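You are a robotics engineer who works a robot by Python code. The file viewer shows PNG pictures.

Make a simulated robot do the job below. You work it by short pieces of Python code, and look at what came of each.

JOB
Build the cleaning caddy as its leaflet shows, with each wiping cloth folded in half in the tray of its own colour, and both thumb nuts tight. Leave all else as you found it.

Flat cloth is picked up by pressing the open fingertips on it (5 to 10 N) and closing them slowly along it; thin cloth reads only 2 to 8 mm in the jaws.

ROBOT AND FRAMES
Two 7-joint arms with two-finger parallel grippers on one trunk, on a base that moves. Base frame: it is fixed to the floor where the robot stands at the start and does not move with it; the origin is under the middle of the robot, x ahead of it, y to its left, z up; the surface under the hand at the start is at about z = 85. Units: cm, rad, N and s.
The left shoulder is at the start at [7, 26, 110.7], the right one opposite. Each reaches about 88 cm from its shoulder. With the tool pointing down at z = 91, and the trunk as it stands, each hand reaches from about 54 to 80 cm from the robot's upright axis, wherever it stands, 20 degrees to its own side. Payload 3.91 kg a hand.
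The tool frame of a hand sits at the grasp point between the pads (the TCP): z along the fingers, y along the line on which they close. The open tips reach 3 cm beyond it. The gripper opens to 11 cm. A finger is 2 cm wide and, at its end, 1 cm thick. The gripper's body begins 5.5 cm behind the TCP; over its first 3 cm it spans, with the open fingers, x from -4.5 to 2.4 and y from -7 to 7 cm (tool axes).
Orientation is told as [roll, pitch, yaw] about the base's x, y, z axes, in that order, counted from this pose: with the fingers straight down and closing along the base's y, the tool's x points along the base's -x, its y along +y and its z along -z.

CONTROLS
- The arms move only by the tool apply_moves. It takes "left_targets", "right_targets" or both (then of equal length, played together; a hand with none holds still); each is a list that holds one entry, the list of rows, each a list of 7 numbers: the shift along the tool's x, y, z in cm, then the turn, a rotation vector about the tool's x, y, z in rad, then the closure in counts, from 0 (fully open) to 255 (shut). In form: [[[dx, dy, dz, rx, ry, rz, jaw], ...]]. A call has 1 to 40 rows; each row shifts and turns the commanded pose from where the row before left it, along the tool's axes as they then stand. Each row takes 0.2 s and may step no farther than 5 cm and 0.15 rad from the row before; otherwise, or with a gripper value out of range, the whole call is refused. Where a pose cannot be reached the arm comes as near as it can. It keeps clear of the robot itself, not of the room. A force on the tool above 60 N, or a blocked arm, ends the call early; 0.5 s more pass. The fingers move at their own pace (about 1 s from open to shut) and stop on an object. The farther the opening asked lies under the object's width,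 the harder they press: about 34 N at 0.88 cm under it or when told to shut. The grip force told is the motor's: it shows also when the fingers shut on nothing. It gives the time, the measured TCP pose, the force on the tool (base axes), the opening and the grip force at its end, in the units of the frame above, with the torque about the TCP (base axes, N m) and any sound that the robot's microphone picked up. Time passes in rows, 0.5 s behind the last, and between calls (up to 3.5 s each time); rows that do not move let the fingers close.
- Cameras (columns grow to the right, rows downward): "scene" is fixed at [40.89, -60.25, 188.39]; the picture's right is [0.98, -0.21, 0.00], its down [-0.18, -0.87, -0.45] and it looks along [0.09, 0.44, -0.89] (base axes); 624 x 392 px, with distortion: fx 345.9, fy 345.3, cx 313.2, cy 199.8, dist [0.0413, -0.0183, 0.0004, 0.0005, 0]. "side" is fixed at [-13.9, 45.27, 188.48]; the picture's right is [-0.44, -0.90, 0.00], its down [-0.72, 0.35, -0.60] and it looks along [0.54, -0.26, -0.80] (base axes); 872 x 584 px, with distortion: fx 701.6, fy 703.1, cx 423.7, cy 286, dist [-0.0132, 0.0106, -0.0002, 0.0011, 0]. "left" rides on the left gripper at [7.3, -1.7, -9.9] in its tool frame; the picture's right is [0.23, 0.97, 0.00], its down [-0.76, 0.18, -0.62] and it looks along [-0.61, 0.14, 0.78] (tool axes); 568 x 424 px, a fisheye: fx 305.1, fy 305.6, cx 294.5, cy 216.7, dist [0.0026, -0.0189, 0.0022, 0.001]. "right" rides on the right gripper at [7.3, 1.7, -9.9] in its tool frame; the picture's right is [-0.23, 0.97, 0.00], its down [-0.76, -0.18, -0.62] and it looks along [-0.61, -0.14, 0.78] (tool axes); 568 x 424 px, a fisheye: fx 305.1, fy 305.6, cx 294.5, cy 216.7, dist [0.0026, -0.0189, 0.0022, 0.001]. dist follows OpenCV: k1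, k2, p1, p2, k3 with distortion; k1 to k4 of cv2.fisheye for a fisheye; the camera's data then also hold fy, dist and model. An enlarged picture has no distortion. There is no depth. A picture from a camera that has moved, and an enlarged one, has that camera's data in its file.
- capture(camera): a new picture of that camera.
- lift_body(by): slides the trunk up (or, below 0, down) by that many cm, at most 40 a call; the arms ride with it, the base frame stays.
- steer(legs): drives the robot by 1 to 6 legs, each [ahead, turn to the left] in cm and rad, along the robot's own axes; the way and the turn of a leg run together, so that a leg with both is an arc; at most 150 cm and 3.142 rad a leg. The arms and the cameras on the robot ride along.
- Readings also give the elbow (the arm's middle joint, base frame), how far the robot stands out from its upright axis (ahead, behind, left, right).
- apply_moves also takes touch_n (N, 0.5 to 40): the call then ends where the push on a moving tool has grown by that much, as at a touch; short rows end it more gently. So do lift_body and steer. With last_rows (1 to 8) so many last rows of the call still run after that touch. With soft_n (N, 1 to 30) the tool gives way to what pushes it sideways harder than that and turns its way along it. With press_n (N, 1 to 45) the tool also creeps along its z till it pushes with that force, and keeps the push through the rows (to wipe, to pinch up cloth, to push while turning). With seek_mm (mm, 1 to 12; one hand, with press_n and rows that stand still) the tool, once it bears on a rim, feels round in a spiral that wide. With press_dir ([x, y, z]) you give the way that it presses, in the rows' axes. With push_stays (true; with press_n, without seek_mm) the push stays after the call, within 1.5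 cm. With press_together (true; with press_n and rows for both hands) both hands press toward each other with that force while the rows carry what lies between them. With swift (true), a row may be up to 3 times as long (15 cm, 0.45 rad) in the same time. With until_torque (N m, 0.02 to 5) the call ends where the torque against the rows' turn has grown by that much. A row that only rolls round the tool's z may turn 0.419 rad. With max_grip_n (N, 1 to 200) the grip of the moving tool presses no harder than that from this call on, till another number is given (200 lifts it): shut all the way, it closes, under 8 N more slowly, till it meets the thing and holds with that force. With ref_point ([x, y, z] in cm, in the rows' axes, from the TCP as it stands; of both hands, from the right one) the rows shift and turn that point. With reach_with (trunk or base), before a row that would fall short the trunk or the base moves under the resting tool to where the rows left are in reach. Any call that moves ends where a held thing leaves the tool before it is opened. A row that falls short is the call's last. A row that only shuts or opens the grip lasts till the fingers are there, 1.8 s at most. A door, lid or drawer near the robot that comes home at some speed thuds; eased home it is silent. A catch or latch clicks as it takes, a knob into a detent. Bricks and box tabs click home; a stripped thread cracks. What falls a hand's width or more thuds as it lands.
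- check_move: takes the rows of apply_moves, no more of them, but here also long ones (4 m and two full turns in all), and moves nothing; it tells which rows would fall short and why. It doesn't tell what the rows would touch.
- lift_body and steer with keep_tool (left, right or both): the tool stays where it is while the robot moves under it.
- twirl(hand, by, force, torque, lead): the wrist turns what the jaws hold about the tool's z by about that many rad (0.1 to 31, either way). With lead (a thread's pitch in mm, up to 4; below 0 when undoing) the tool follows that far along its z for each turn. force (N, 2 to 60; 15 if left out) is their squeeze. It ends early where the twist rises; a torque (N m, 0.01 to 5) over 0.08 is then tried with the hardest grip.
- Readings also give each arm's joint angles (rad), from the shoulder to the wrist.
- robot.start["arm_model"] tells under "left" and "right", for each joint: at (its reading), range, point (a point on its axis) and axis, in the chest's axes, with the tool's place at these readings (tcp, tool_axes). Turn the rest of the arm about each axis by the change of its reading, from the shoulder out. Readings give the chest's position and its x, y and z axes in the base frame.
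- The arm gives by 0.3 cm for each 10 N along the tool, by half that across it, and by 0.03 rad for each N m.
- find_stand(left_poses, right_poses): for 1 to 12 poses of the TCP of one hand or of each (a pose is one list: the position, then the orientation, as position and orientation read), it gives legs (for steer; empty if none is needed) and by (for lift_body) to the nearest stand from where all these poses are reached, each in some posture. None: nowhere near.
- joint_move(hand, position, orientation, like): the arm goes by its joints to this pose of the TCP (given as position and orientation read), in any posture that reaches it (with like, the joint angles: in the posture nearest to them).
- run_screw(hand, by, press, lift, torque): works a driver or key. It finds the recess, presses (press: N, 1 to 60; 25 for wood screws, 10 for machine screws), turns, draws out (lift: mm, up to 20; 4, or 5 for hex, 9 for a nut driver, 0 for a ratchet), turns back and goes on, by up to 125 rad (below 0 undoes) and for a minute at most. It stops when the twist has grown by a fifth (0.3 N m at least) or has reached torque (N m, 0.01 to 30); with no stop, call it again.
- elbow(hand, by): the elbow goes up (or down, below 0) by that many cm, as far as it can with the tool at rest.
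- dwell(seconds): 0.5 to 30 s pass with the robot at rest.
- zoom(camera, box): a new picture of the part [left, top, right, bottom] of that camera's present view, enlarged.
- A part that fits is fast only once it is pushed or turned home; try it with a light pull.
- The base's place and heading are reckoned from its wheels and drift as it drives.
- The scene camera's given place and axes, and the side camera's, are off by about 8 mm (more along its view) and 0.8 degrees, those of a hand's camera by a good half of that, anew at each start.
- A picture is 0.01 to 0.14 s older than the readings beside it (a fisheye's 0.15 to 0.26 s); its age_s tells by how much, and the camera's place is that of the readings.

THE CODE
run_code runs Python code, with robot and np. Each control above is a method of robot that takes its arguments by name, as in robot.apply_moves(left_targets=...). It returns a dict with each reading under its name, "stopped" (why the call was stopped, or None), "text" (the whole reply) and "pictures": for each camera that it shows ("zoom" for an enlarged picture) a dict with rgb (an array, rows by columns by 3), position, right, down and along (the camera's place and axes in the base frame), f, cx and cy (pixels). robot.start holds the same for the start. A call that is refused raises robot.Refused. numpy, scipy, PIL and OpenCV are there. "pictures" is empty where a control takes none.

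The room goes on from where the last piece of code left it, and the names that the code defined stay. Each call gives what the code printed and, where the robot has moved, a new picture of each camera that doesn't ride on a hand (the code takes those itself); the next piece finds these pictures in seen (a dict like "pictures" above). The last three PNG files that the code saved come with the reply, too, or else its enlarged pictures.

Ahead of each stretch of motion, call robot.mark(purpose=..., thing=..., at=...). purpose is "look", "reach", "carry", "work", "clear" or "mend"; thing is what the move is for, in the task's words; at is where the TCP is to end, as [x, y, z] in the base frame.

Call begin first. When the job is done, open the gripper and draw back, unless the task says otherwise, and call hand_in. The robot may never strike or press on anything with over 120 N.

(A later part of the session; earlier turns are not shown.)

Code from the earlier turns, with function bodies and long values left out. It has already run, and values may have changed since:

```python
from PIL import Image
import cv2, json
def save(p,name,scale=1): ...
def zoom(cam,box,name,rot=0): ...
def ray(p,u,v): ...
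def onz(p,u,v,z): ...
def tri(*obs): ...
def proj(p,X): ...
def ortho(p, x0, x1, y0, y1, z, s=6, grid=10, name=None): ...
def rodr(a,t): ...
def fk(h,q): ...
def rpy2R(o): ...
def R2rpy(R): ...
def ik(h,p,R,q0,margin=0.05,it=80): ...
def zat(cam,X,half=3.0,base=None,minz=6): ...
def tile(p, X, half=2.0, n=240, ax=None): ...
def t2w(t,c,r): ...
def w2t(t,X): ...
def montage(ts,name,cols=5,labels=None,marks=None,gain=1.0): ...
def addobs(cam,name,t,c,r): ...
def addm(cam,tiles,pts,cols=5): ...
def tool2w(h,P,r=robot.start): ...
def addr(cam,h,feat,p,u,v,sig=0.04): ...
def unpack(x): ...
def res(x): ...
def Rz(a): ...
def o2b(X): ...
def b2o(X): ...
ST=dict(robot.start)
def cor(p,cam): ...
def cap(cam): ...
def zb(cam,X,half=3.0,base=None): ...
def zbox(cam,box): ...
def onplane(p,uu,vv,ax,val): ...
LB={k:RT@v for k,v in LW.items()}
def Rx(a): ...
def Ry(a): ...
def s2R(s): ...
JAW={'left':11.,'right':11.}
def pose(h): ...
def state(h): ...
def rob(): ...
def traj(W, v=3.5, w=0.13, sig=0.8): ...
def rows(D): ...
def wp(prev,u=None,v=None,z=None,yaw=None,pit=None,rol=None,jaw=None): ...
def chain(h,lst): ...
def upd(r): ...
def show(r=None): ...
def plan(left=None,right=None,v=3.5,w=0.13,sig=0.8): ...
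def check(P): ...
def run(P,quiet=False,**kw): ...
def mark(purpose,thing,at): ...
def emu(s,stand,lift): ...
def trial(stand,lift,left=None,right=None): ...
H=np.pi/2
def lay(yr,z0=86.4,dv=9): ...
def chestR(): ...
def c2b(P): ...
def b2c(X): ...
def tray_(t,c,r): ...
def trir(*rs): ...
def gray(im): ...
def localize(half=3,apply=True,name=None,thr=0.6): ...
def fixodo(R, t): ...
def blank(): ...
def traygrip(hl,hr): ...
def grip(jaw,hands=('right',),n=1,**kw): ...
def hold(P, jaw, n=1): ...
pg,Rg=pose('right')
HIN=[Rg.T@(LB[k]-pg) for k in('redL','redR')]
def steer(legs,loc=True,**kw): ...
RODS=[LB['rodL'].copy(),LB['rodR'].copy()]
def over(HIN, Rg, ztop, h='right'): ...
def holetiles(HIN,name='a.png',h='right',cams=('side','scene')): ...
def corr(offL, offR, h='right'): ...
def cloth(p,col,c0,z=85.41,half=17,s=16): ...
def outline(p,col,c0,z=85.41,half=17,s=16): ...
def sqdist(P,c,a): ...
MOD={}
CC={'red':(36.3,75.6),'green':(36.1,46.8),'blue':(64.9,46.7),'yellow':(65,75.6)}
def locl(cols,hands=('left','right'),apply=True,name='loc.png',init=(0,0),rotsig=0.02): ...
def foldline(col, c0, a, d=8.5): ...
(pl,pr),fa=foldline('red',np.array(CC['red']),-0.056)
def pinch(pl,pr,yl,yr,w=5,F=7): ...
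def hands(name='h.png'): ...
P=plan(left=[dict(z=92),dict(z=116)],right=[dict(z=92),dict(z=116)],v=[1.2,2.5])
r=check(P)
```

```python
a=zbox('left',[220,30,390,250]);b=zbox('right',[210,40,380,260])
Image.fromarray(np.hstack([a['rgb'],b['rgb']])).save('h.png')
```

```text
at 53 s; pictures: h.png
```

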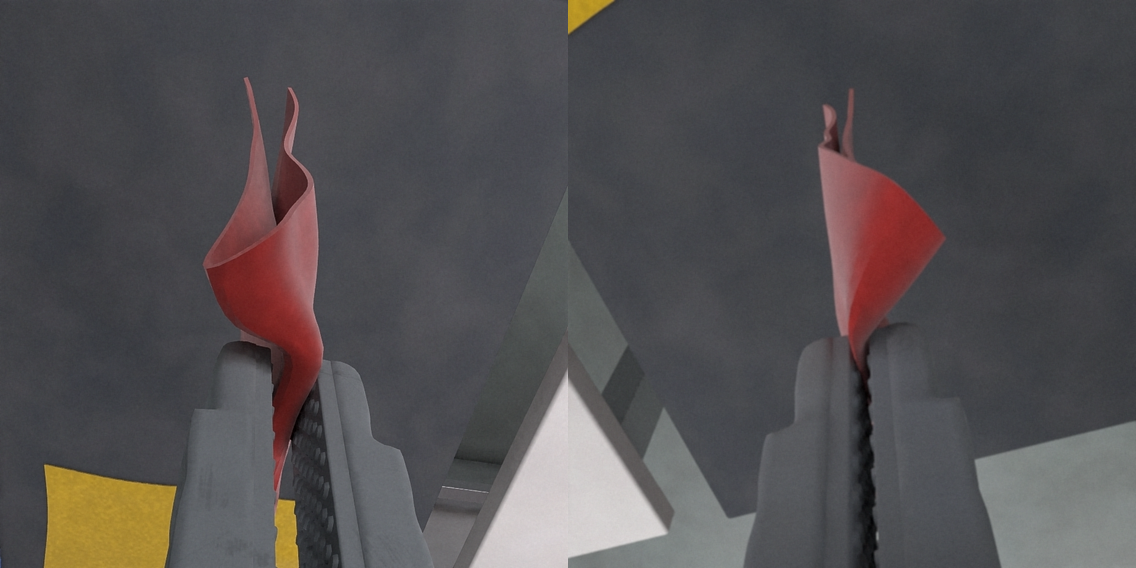

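```python
def both(c,a,d,z,**kw):
    # hands on a line through c; a = bench direction from the left hand to the right hand
    e=np.array([np.cos(a),np.sin(a)]);l=np.array(c)-d*e;r=np.array(c)+d*e
    return dict(u=l[0],v=l[1],z=z,yaw=a,**kw),dict(u=r[0],v=r[1],z=z,yaw=a+RY,**kw)
RY=np.pi
sl,sr=state('left'),state('right');DH=np.linalg.norm(sl[:2]-sr[:2])/2;print(DH)
rb=rob();c=rb[:2]+Rz(rb[2])[:2,:2]@np.array([54,0.])
a,b=both(c,-0.073,DH,120,pit=0,rol=0)
P=plan(left=[a],right=[b],v=3);r=check(P)
if 'every row' in r['text']:
    mark('carry','red wiping cloth',[29,1.4,90]);run(P)
    r=steer([[-14,-0.6],[-3,-0.88]],loc=False);localize(name='loc.png',apply=False);hands()
```

```text
8.464539266847314
10 rows: every row is in reach
left [ 10.284  86.539 119.9    -0.073   0.003   0.      0.   ] w 0.81 F [0.1, 0.6, -0.4] T [-0.06, -0.06, 0.01] grip 34.1 q [2.271, 0.14, -1.99, 1.63, -1.227, 0.674, 1.754] el [-13.87  80.39 149.2 ]
right [ 27.14   85.223 120.01    3.07   -0.002   0.004   0.   ] w 0.22 F [-0.8, -0.4, 0.0] T [0.04, -0.03, 0.01] grip 34.2 q [2.257, 0.049, -2.117, 1.396, -1.204, 0.756, 1.0] el [ 36.44  61.52 148.5 ]
t 56.1 robot [-0.817 35.522  1.202] chest z 125.77 {"left joints allow a turn about the tool's z of": [5.061, -1.222], "right joints allow a turn about the tool's z of": [2.094, -4.363]}
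left [ 39.176  16.957 119.88   -1.573  -0.002  -0.005   0.   ] w 0.22 F [0.7, -1.1, -0.1] T [-0.07, 0.01, -0.01] grip 33.9 q [2.271, 0.147, -1.981, 1.641, -1.225, 0.665, 1.763] el [ 31.37  40.75 149.2 ]
right [ 39.156   0.067 119.98    1.565   0.004   0.002   0.   ] w 0.22 F [-0.3, 1.5, -0.2] T [0.04, 0.03, 0.05] grip 33.9 q [2.253, 0.047, -2.117, 1.389, -1.208, 0.763, 0.998] el [ 16.14 -10.99 148.5 ]
t 60.5 robot [-12.424  23.993  -0.302] chest z 125.77 {}
['side2 0.84', 'scene2 0.81']
too few [[ 0.7  25.31]
 [ 0.7  25.31]] [[ 0.88 25.93]
 [ 0.88 25.79]]
at 61 s; pictures: scene, side, loc.png, h.png
```

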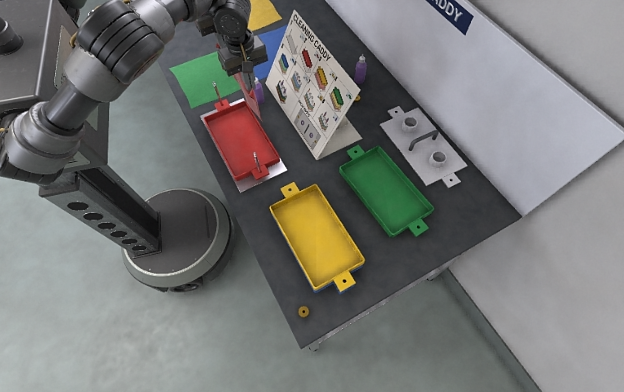

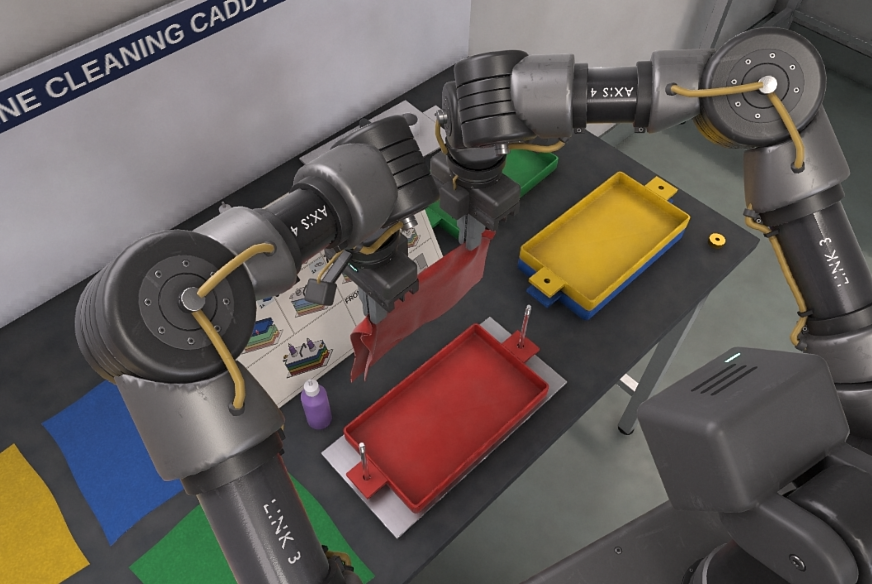

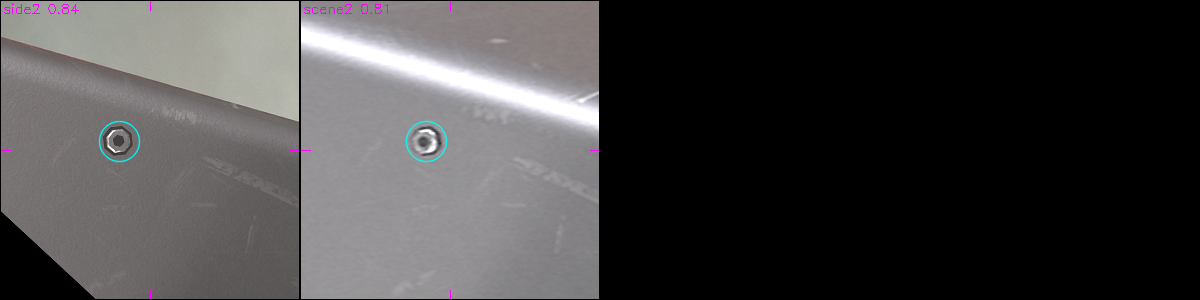

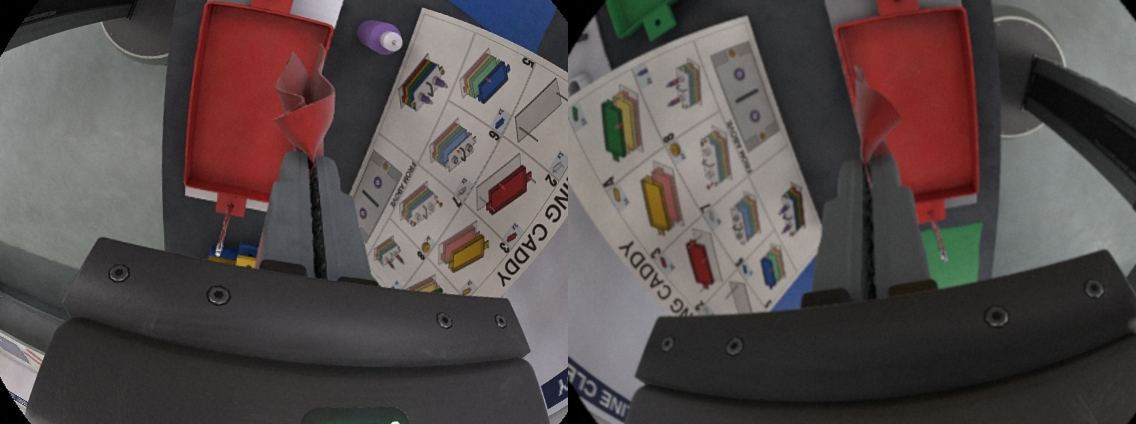

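```python
def fit2(A,B,apply=True):
    A=np.array(A,float)[:,:2];B=np.array(B,float)[:,:2];a=A-A.mean(0);b=B-B.mean(0);ang=np.arctan2((a[:,0]*b[:,1]-a[:,1]*b[:,0]).sum(),(a*b).sum())
    R=Rz(ang);t=np.r_[B.mean(0),0]-R@np.r_[A.mean(0),0];print('shift',B.mean(0)-A.mean(0),'turn %.4f'%ang,'resid',A@R[:2,:2].T+t[:2]-B)
    if apply: fixodo(R,t)
tl=[tile(zb('left',RODS[1],4),RODS[1],half=3,n=300),tile(zb('right',RODS[0],4),RODS[0],half=3,n=300)]
montage(tl,'a.png',cols=2)
pcs=zbox('side',[330,200,520,400]);save(pcs,'b.png')
# cloth on the upright plane through the hands
t=tile(pcs,[39.2,9,112],half=16,n=800,ax=(np.array([0,0,1.]),np.array([0,1.,0])));montage([t],'c.png',cols=1)
```

```text
at 62 s; pictures: a.png, b.png, c.png
```

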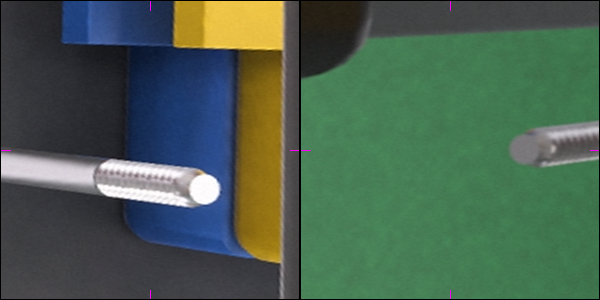

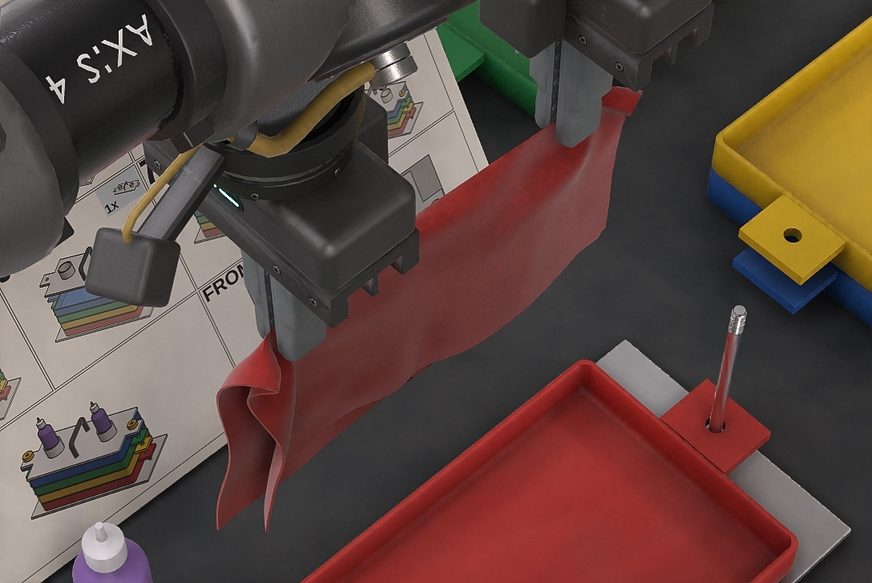

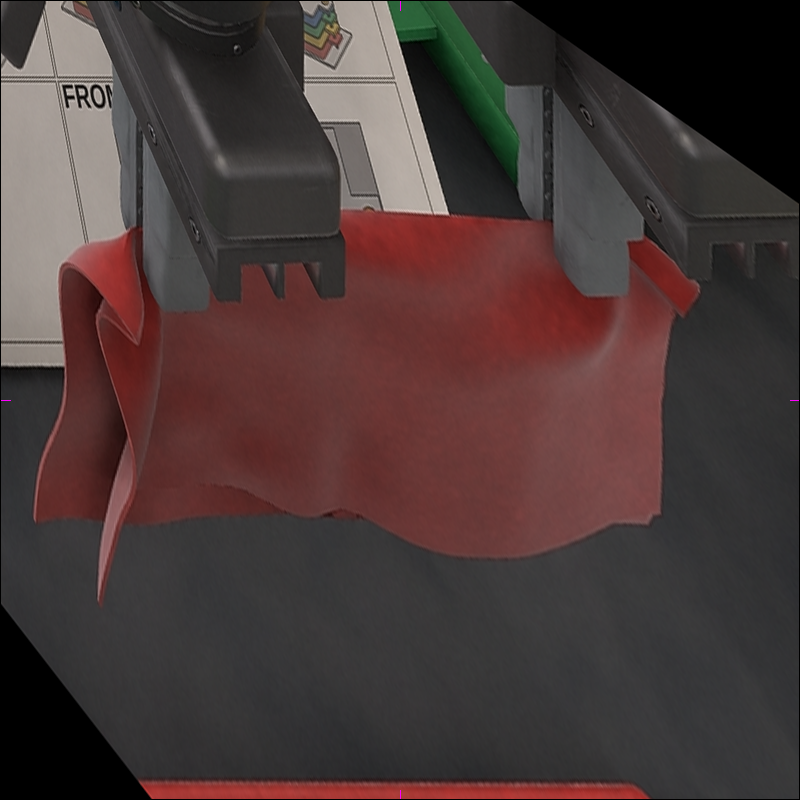

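```python
fit2([t2w(tl[0],203,188),t2w(tl[1],227,148),[0.7,25.31,0]],[RODS[1],RODS[0],[0.88,25.86,0]])
def tipwp(ut,zt,pit,vc=9.9):
    l,r=both([ut+3*np.sin(pit),vc],-H,DH,zt+3*np.cos(pit),pit=pit,rol=0);return l,r
def layplan(k,hang=12.0,uend=28.7):
    dz=3.0*k
    seq=[(44.0,107+dz/2,0),(44.5,86.6+hang+dz,0),(37,96+dz,-0.2),(33,93+dz,-0.33),(30.8,89.5+dz,-0.4),(uend,87.5+dz,-0.4)]
    W=[tipwp(*s) for s in seq];return plan(left=[w[0] for w in W],right=[w[1] for w in W],v=[2.8,2.2,1.5,1.2,1.0,0.8],sig=0.7)
P=layplan(0);r=check(P)
if 'every row' in r['text']:
    mark('work','red wiping cloth',P['right'][-1]);run(P)
hands();zoom('side',[310,300,580,540],'a.png');
```

```text
shift [0.3  1.05] turn 0.0219 resid [[ 0.02  0.23]
 [ 0.1  -0.24]
 [-0.12  0.02]]
28 rows: every row is in reach
left [27.546 18.236 90.26  -1.573 -0.401  0.001  0.   ] w 0.22 F [0.8, -1.7, -0.3] T [0.03, 0.06, 0.0] grip 33.6 q [1.749, -0.255, -2.231, 2.11, -1.22, -0.401, 2.616] el [ 32.89  26.24 130.2 ]
right [27.538  1.377 90.29   1.573 -0.396 -0.003  0.   ] w 0.22 F [0.3, 1.8, 0.0] T [-0.05, 0.12, 0.01] grip 34.2 q [1.689, 0.206, -2.201, 2.178, -1.007, -0.625, 1.592] el [ 22.21 -17.88 128.4 ]
t 67.9 robot [-12.33   24.274  -0.281] chest z 125.74 {"left joints allow a turn about the tool's z of": [4.363, -0.349], "right joints allow a turn about the tool's z of": [1.396, -4.538]}
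at 68 s; pictures: scene, side, h.png, a.png
```

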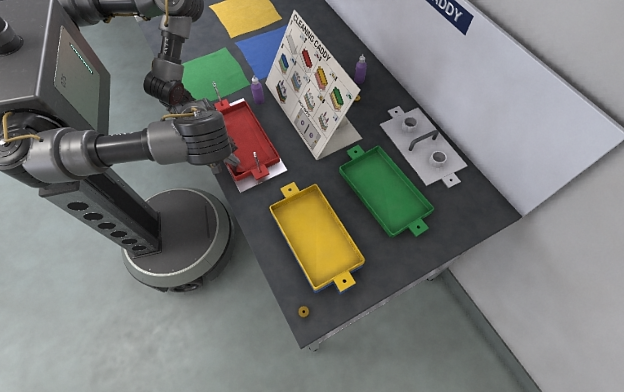

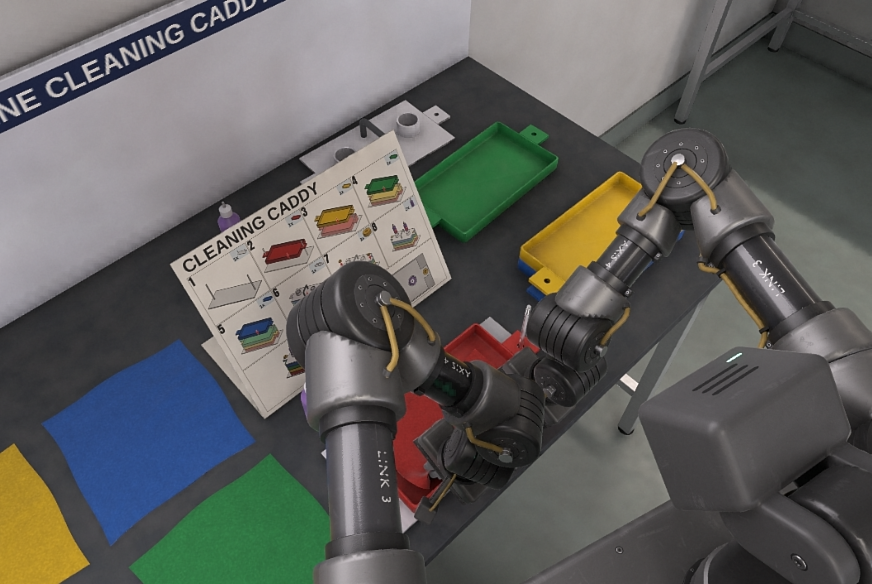

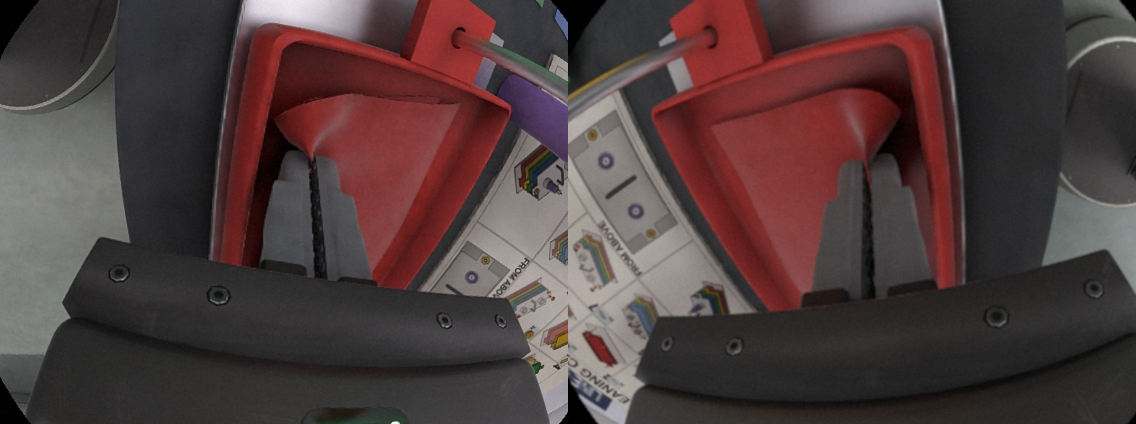

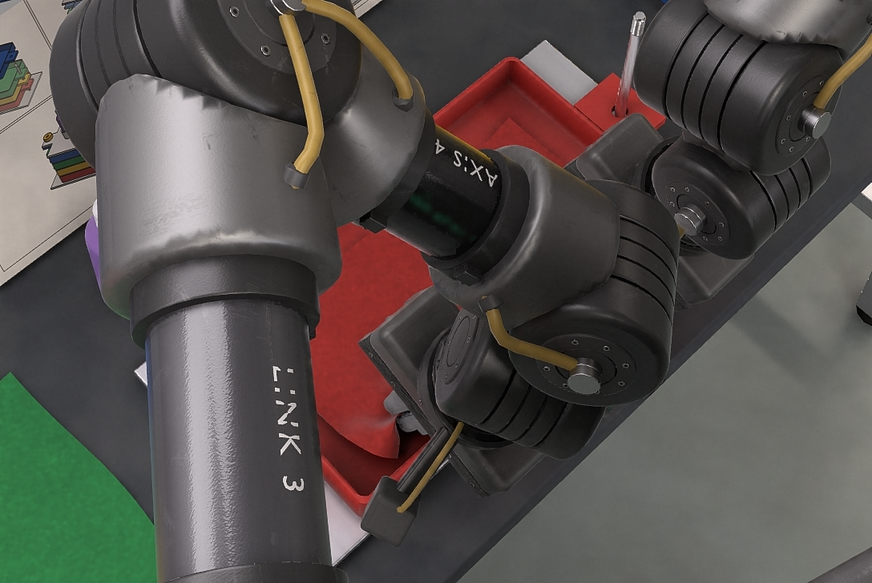

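```python
def release(k,left_to,right_to):
    sl,sr=state('left'),state('right');out={}
    def up(s,d): return dict(u=s[0]+d*np.sin(s[4]),z=s[2]+d*np.cos(s[4]))
    P=plan(left=[up(sl,4),dict(u=sl[0]-2.5,z=108,pit=-0.15,jaw=3),left_to],right=[up(sr,4),dict(u=sr[0]-2.5,z=108,pit=-0.15,jaw=3),right_to],v=[1.5,3.5,4])
    for h,D in P.items():
        D[:,6]=np.maximum(D[:,6],1.6);s=D[0].copy();out[h]=np.vstack([wp(s,jaw=0),s,D[1:]])
    return out
gp,ga=traygrip(LB['yelL'],LB['yelR']);print(gp,ga)
P=release(0,dict(u=36,v=54,z=114,yaw=-H,pit=0,rol=0,jaw=5),dict(u=gp[0],v=gp[1],z=103,yaw=H+ga,pit=0,rol=0,jaw=3))
r=check(P)
if 'every row' in r['text']:
    mark('clear','red wiping cloth',[25,1.4,108])
    n=int(np.argmax(P['right'][:,2]>100))
    run({h:D[:n+1] for h,D in P.items()});hands();Prest={h:D[n:] for h,D in P.items()}
```

```text
[ 30.89 -35.7 ] -0.0009316876137584135
20 rows: every row is in reach
left [ 25.418  18.364 100.95   -1.575  -0.274   0.003   1.6  ] w 1.62 F [0.2, 0.1, -0.1] T [-0.01, 0.01, 0.0] grip 0.1 q [1.986, -0.122, -1.969, 2.267, -1.208, -0.091, 2.599] el [ 32.89  30.95 139.7 ]
right [ 25.362   1.353 100.95    1.571  -0.279   0.003   1.6  ] w 1.62 F [0.4, 0.3, -0.3] T [-0.06, 0.05, 0.0] grip 0.0 q [1.972, 0.248, -2.073, 2.334, -1.061, -0.251, 1.721] el [ 19.31 -18.44 139.  ]
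t 70.9 robot [-12.33   24.274  -0.281] chest z 125.77 {"left joints allow a turn about the tool's z of": [5.585, -0.349], "right joints allow a turn about the tool's z of": [1.222, -4.712]}
at 71 s; pictures: scene, side, h.png
```

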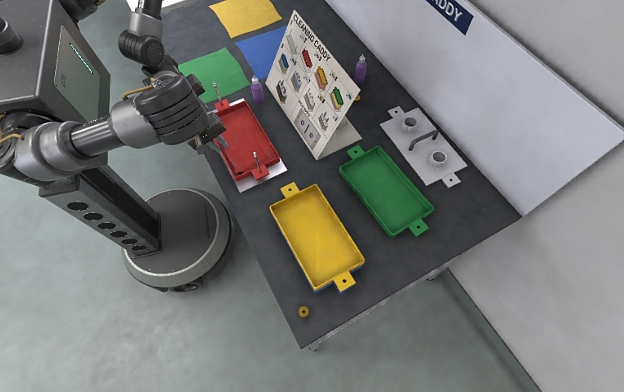

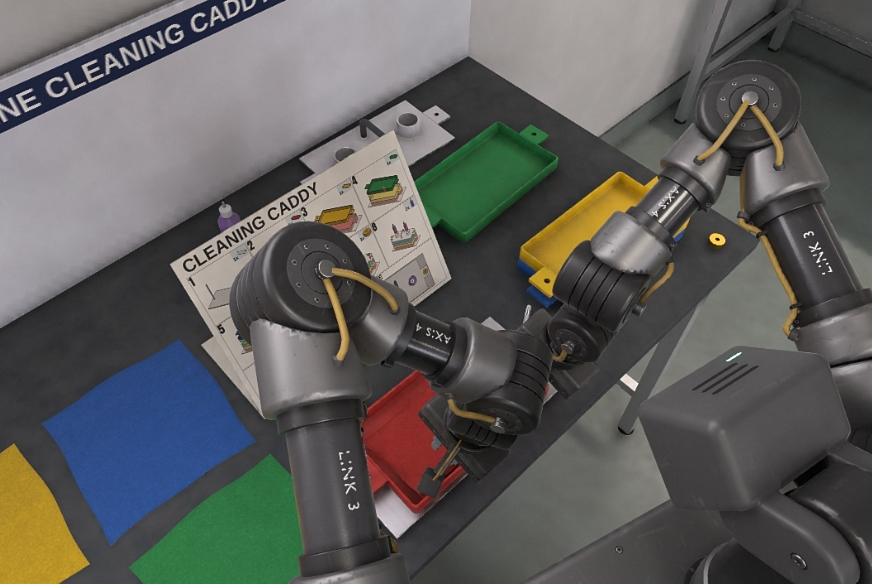

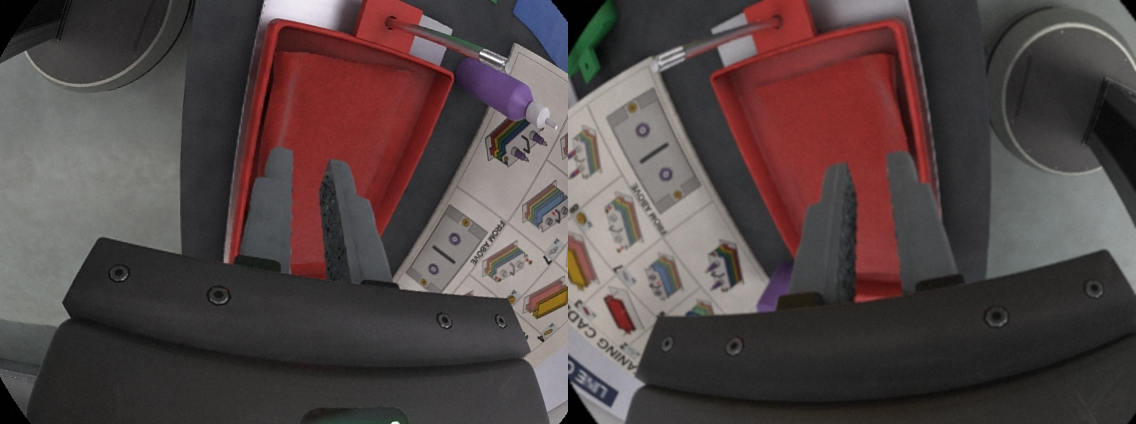

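```python
sl,sr=state('left'),state('right')
P=plan(left=[dict(u=25,z=107,pit=-0.15,jaw=3),dict(u=30,v=36,z=113,pit=0,jaw=5),dict(u=36,v=54,z=114,yaw=-H,rol=0)],
       right=[dict(u=25,z=107,pit=-0.15,jaw=3),dict(u=gp[0],v=gp[1]+2,z=104,yaw=H+ga,pit=0,rol=0),dict(v=gp[1],z=96)],v=[3.5,4,3])
r=check(P)
if 'every row' in r['text']:
    mark('reach','yellow tray',[*gp,92]);run(P)
def traytile(k,name='c.png',cam='side'):
    X=[33.97,9.9,86.8+3*k];p=zb(cam,X,half=13);return ortho(p,22,46,-11,31,X[2],s=26,grid=0,name=name)
traytile(0)
X=np.r_[gp,91.26];montage([tile(zb('right',X,5),X,half=4,n=400),tile(zb('side',LB['yelL'],2),LB['yelL'],half=4,n=400),tile(zb('scene',LB['yelR'],2),LB['yelR'],half=4,n=400)],'a.png',cols=3)
```

```text
20 rows: every row is in reach
left [ 35.997  54.052 113.91   -1.566  -0.     -0.002   5.   ] w 5.01 F [0.1, 0.0, 0.0] T [0.01, 0.0, 0.0] grip 0.0 q [2.519, 1.072, -2.262, 2.244, -1.456, 0.429, 1.328] el [ 23.38  74.76 141.1 ]
right [ 31.009 -35.739  96.15    1.567   0.002  -0.004   3.   ] w 2.8 F [-0.1, 0.0, -0.3] T [0.0, -0.02, 0.01] grip 0.0 q [1.806, 0.763, -2.211, 1.304, -1.152, 0.284, 0.272] el [  8.45 -33.81 130.8 ]
t 76.2 robot [-12.33   24.274  -0.281] chest z 125.8 {"left joints allow a turn about the tool's z of": [4.189, -1.571], "right joints allow a turn about the tool's z of": [2.793, -3.316]}
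at 76 s; pictures: scene, side, c.png, a.png
```

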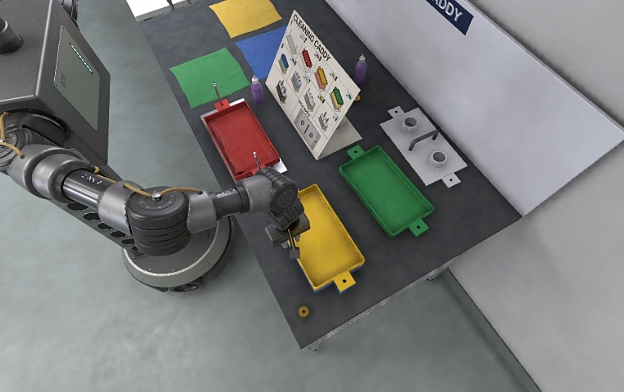

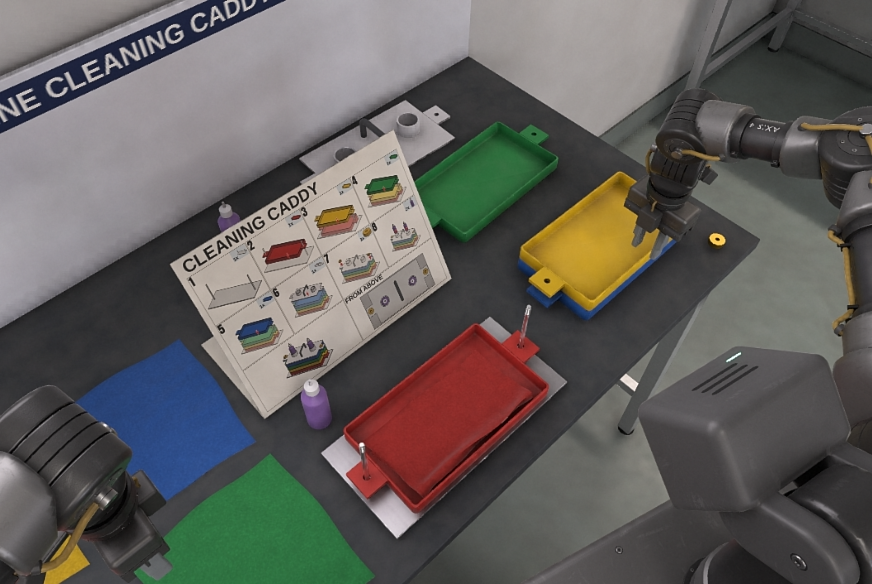

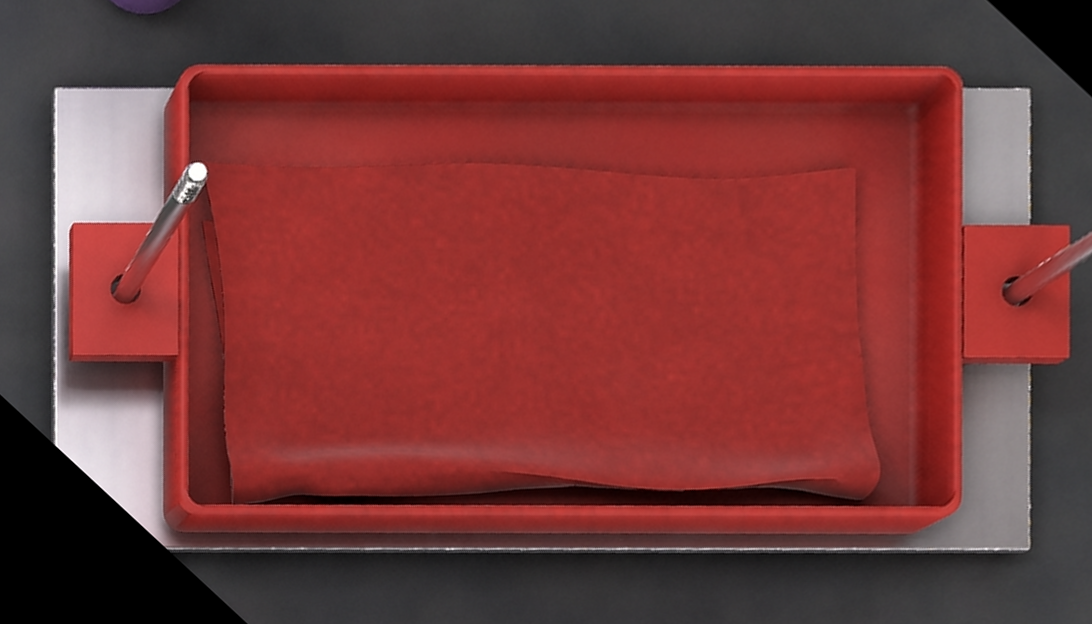

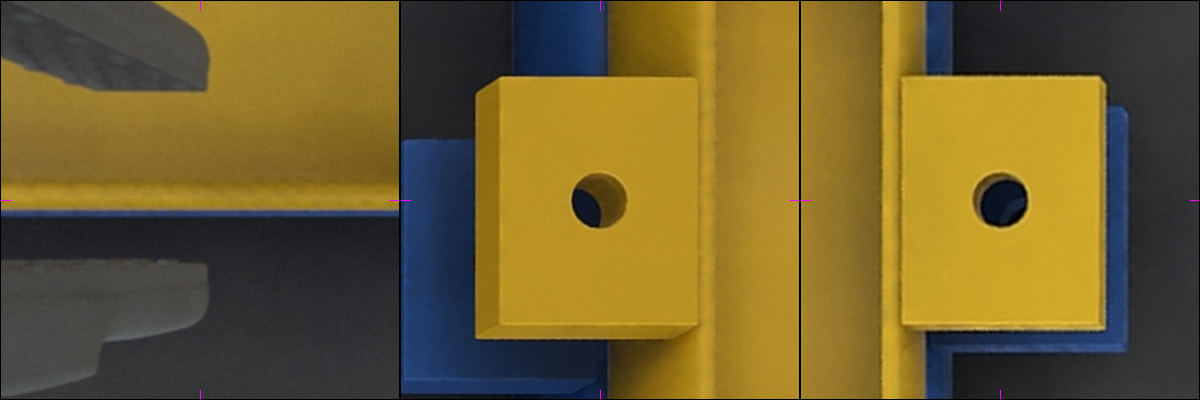

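```python
traytile(0,'c.png','scene')
def picktray(name,gp,ga,holes,ztop,ry=H):
    global HIN,Rg
    mark('reach',name,[*gp,ztop+0.8])
    r=run(hold(plan(right=[dict(u=gp[0],v=gp[1],z=ztop+0.8,yaw=ry+ga,pit=0,rol=0)],v=2),0))
    pg,Rg=pose('right');HIN=[Rg.T@(x-pg) for x in holes];print(HIN)
    return (not r['stopped']) and 0.1<ST['right_gripper_width']<0.6
if picktray('yellow tray',gp,ga,[LB['yelL'],LB['yelR']],91.26):
    tg=over(HIN,Rg,101.9)
    P=plan(right=[dict(z=95),dict(v=-34,z=107),{**tg,'z':107},tg],v=[1.5,3,3.5,1.5]);r=check(P)
    if 'every row' in r['text']:
        mark('carry','yellow tray',[tg['u'],tg['v'],tg['z']]);run(P);ts=holetiles(HIN)
```

```text
left [ 36.01   54.027 113.92   -1.567  -0.     -0.002   5.   ] w 5.01 F [0.0, 0.0, -0.1] T [0.01, -0.01, 0.0] grip 0.1 q [2.52, 1.07, -2.26, 2.243, -1.456, 0.431, 1.328] el [ 23.35  74.66 141.  ]
right [ 30.847 -35.72   92.11    1.569  -0.002   0.005   0.   ] w 0.36 F [-0.2, -0.2, 0.1] T [0.01, -0.03, 0.04] grip 33.5 q [1.7, 0.768, -2.155, 1.264, -1.117, 0.237, 0.248] el [  8.71 -34.   127.8 ]
t 78.2 robot [-12.33   24.274  -0.281] chest z 125.72 {"right joints allow a turn about the tool's z of": [2.967, -3.316]}
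[array([-16.77,  -8.27,   0.95]), array([16.74, -8.28,  0.78])]
24 rows: every row is in reach
left [ 36.032  54.031 113.9    -1.567   0.002  -0.002   5.   ] w 5.01 F [0.6, -0.1, 0.0] T [0.02, 0.08, -0.01] grip 0.1 q [2.519, 1.072, -2.26, 2.244, -1.454, 0.429, 1.328] el [ 23.47  74.73 141.1 ]
right [ 25.571   9.969 102.52    1.573   0.002   0.002   0.   ] w 0.36 F [0.1, -0.2, -3.0] T [-0.06, 0.23, 0.01] grip 33.8 q [1.904, 0.07, -1.866, 2.059, -1.176, 0.171, 1.695] el [ 22.44 -12.08 137.4 ]
t 83.5 robot [-12.33   24.274  -0.281] chest z 125.8 {"right joints allow a turn about the tool's z of": [1.222, -4.712]}
holes by arm [array([ 33.79,  26.76, 101.59]), array([ 33.9 ,  -6.74, 101.69])] off rods [array([-0.18,  0.11,  1.09]), array([-0.07,  0.11,  1.19])]
at 84 s; pictures: scene, side, c.png, a.png
```

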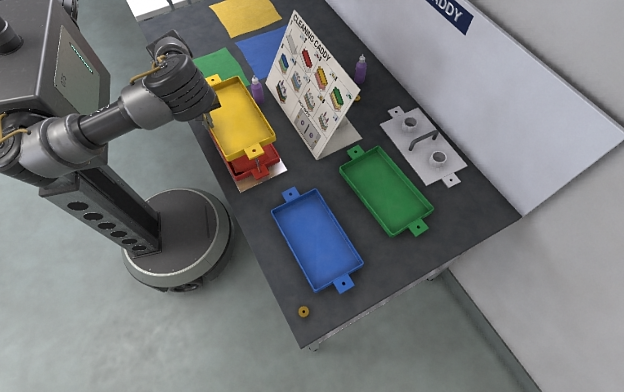

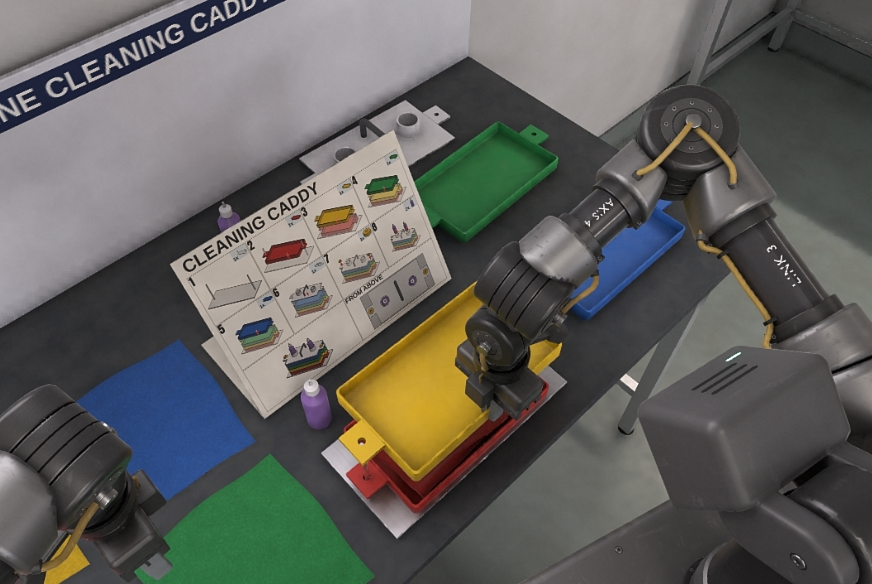

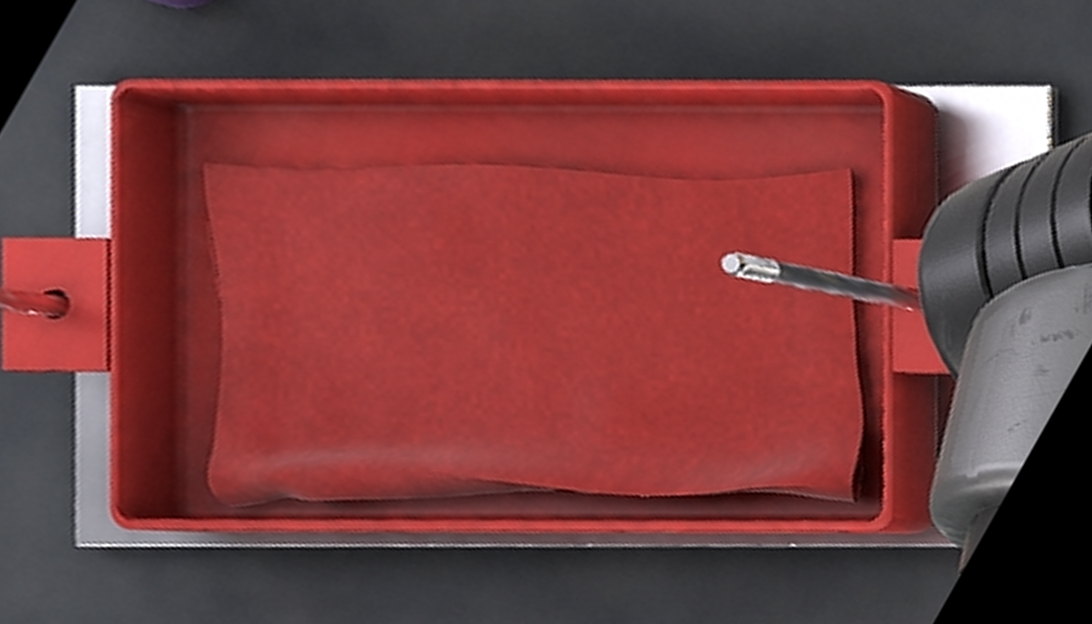

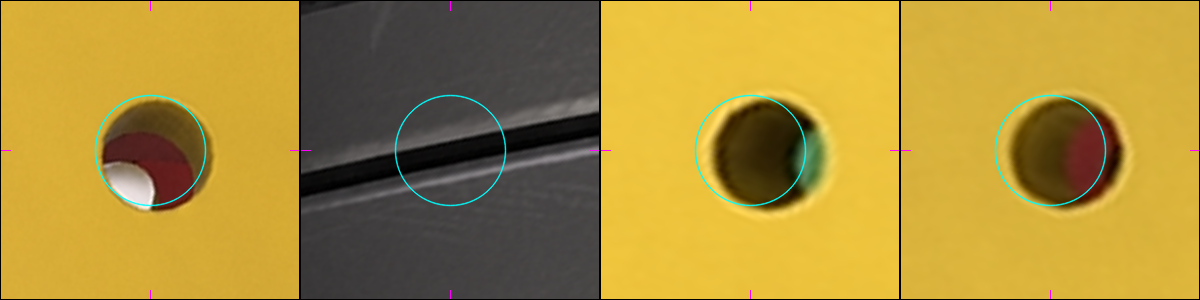

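```python
def insert(name,offL,offR,ztop):
    cc=corr(offL,offR);s=state('right');p,R=pose('right');dz=s[2]-np.mean([(p+R@x)[2] for x in HIN]);ze=ztop+dz
    mark('carry',name,[cc['u'],cc['v'],ze])
    r=run(plan(right=[{**cc,'z':s[2]-0.15},dict(z=100.3+dz)],v=[0.4,0.5],sig=0.3),touch_n=3)
    if r['stopped'] or abs(ST['right_wrist_torque'][0])>0.25: return False
    r=run(plan(right=[dict(z=ze+0.5),dict(z=ze-0.3)],v=[2,0.25],sig=0.3),touch_n=4)
    print('expected z',ze);return abs(state('right')[2]-ze)<0.3
ok=insert('yellow tray',[-0.02,-0.09],[0,-0.10],92.1);print(ok);ts=holetiles(HIN)
```

```text
left [ 36.035  54.041 113.9    -1.566   0.002  -0.003   5.   ] w 5.01 F [0.7, -0.1, 0.0] T [0.02, 0.09, -0.01] grip 0.1 q [2.519, 1.072, -2.26, 2.244, -1.454, 0.429, 1.328] el [ 23.47  74.73 141.1 ]
right [ 25.566  10.055 101.16    1.573   0.002   0.002   0.   ] w 0.36 F [-0.1, 0.0, -3.3] T [-0.07, 0.21, 0.02] grip 34.1 q [1.874, 0.063, -1.881, 2.051, -1.173, 0.14, 1.689] el [ 22.81 -11.89 136.3 ]
t 84.9 robot [-12.33   24.274  -0.281] chest z 125.8 {"right joints allow a turn about the tool's z of": [1.222, -4.712]}
STOPPED: stopped in row 8 (right hand): the force on the tool changed by as much as was asked; the commanded pose now lies on the row's line, as far along as the tool got
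left [ 36.032  54.031 113.91   -1.566  -0.     -0.002   5.   ] w 5.01 F [0.6, 0.0, -0.1] T [-0.01, 0.08, -0.01] grip 0.2 q [2.524, 1.07, -2.26, 2.243, -1.457, 0.435, 1.326] el [ 23.35  74.66 141.  ]
right [25.6   10.097 92.98   1.572 -0.007  0.003  0.   ] w 0.36 F [0.1, -0.2, -2.4] T [0.04, 0.25, -0.01] grip 34.2 q [1.716, 0.026, -1.998, 1.981, -1.122, -0.035, 1.635] el [ 24.32 -11.1  129.8 ]
t 89.2 robot [-12.33   24.274  -0.281] chest z 125.6 {"right joints allow a turn about the tool's z of": [1.396, -4.712], 'stopped in row 8 (right hand)': "the force on the tool changed by as much as was asked; the commanded pose now lies on the row's line, as far along as the tool got"}
expected z 92.98229951394117
True
holes by arm [array([33.85, 26.88, 92.14]), array([33.92, -6.62, 92.21])] off rods [array([-0.12,  0.23, -8.36]), array([-0.05,  0.23, -8.29])]
at 89 s; pictures: scene, side, a.png
```

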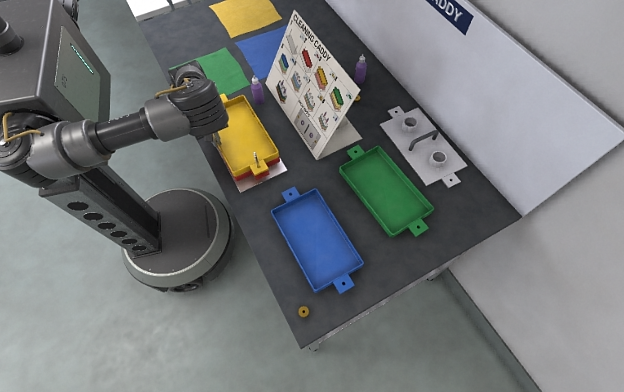

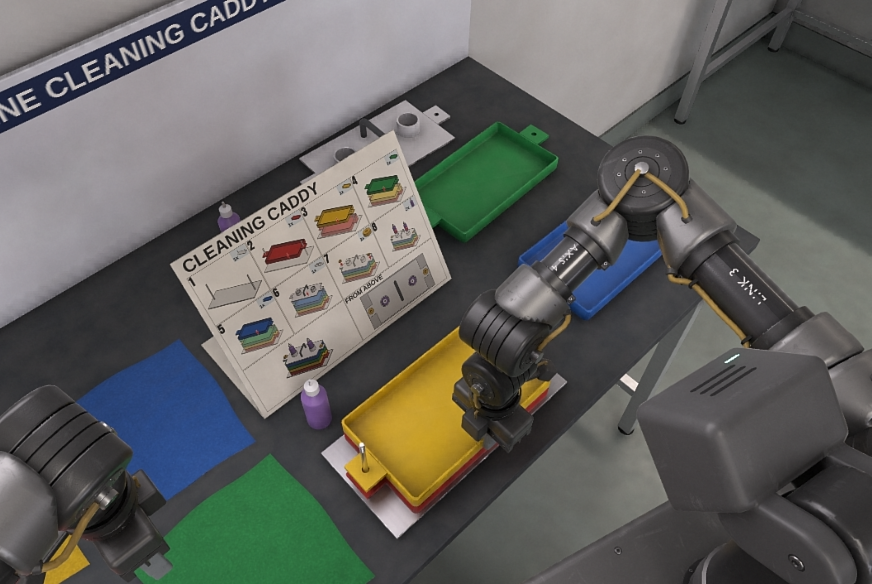

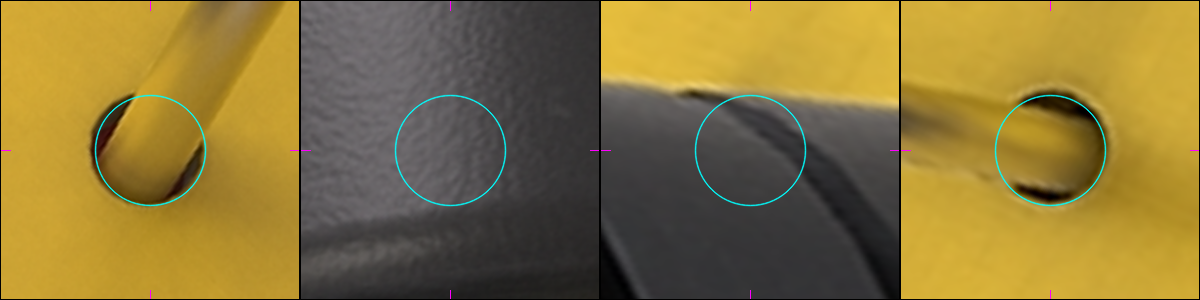

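```python
def letgo(name,to):
    s=state('right');mark('clear',name,[to['u'],to['v'],to['z']])
    D=plan(right=[dict(z=s[2]+5),to],v=[2.5,3.5])['right'];D[:,6]=np.maximum(D[:,6],3)
    return run({'right':np.vstack([s,wp(s,jaw=3),D[1:]])})
r=letgo('yellow tray',dict(u=29,v=8,z=109,jaw=5))
pz=zbox('scene',[0,0,250,260]);im=np.ascontiguousarray(pz['rgb'].astype(np.uint8))
for zc in(-15,-20,-25):
    for x in (-4,13.5):
        for y in(-17.4,17.4):
            uv=proj(pz,c2b([x,y,zc]))[0];cv2.circle(im,tuple(int(a) for a in uv),2,(0,255,255),-1)
Image.fromarray(im).resize((im.shape[1]*2,im.shape[0]*2),Image.LANCZOS).save('a.png')
```

```text
left [ 36.013  54.037 113.91   -1.567  -0.     -0.002   5.   ] w 5.01 F [0.3, 0.0, 0.1] T [0.0, 0.04, -0.01] grip 0.1 q [2.522, 1.07, -2.26, 2.243, -1.457, 0.433, 1.328] el [ 23.35  74.66 141.  ]
right [ 29.075   7.968 109.04    1.572   0.      0.004   5.   ] w 4.96 F [0.1, -0.1, -0.3] T [0.01, 0.0, 0.01] grip 0.0 q [2.025, 0.127, -1.822, 1.941, -1.225, 0.351, 1.539] el [ 20.16 -13.68 141.6 ]
t 91.9 robot [-12.33   24.274  -0.281] chest z 125.67 {"right joints allow a turn about the tool's z of": [1.396, -4.712]}
at 92 s; pictures: scene, side, a.png
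```

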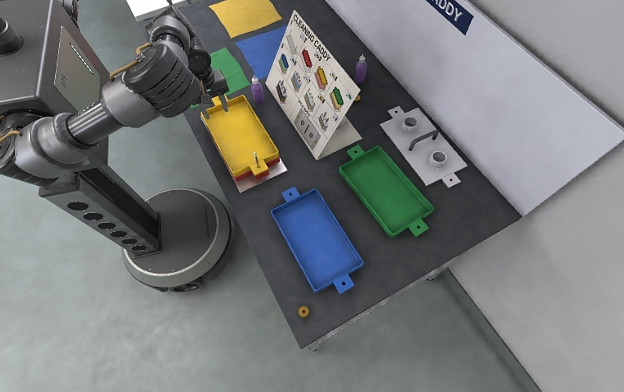

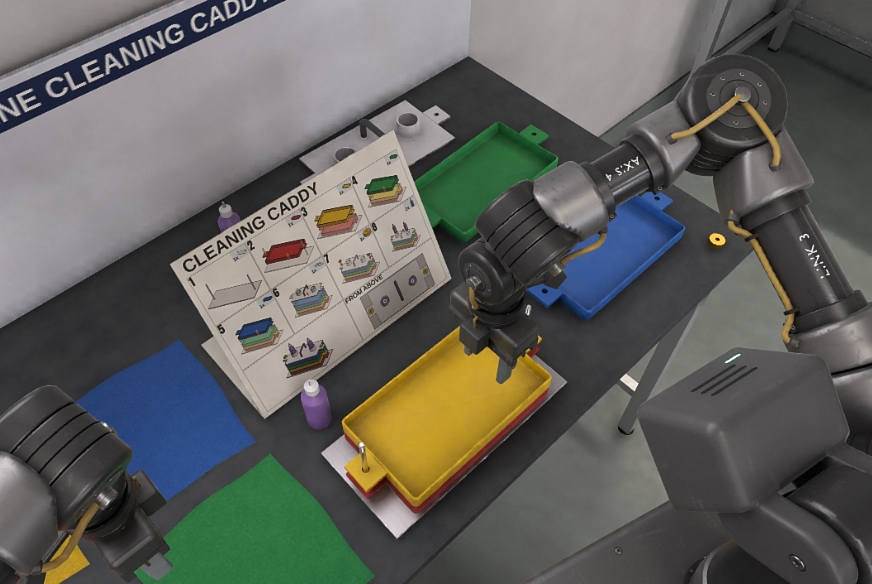

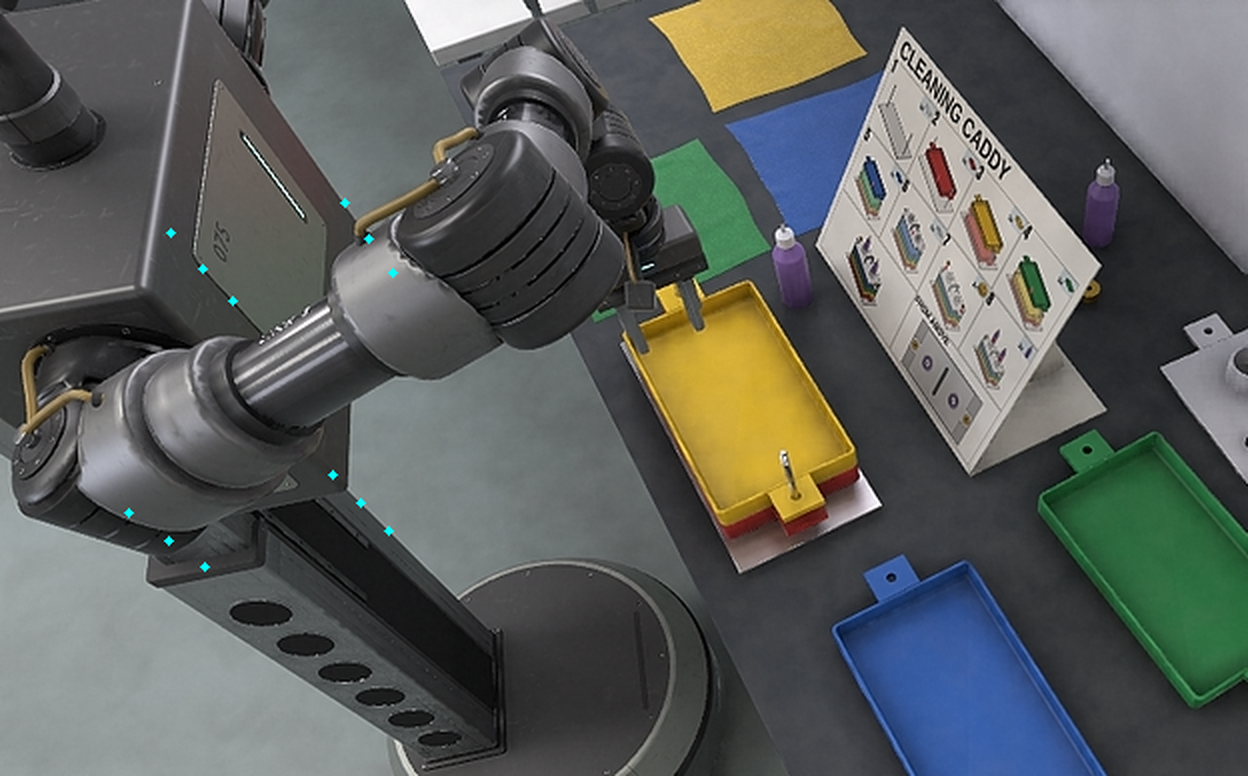

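```python
GH={'greenL':LB['redL']-[0,0,3.02],'greenR':LB['redR']-[0,0,3.02],'blueL':LB['yelL']-[0,0,3.02],'blueR':LB['yelR']-[0,0,3.02]}
tg_=[tile(zb('scene',X,2),X,half=1.5,n=300) for X in GH.values()]
for t in tg_: t['marks']=[(150,150,55)]
montage(tg_,'a.png',cols=4)
Py,t=outline(zb('scene',[65,75.6,85.4],half=15),'yellow',CC['yellow'])
mark('reach','yellow wiping cloth',[65,67,88.4])
r=steer([[0,1.03],[29,-0.33]],loc=False);hands()
```

```text
left [ 29.873  93.649 113.91   -0.878  -0.002  -0.002   5.   ] w 5.01 F [-0.4, 0.1, -0.1] T [0.0, -0.05, 0.01] grip 0.1 q [2.519, 1.072, -2.257, 2.244, -1.459, 0.433, 1.328] el [  7.12 101.6  141.  ]
right [ 53.824  53.69  109.      2.262   0.001   0.002   5.   ] w 4.96 F [-0.1, -0.1, -0.1] T [0.01, 0.0, 0.01] grip 0.1 q [2.023, 0.127, -1.822, 1.943, -1.225, 0.349, 1.541] el [ 60.88  31.36 141.5 ]
t 97.1 robot [11.771 39.973  0.414] chest z 125.67 {}
at 97 s; pictures: scene, side, a.png, h.png
```

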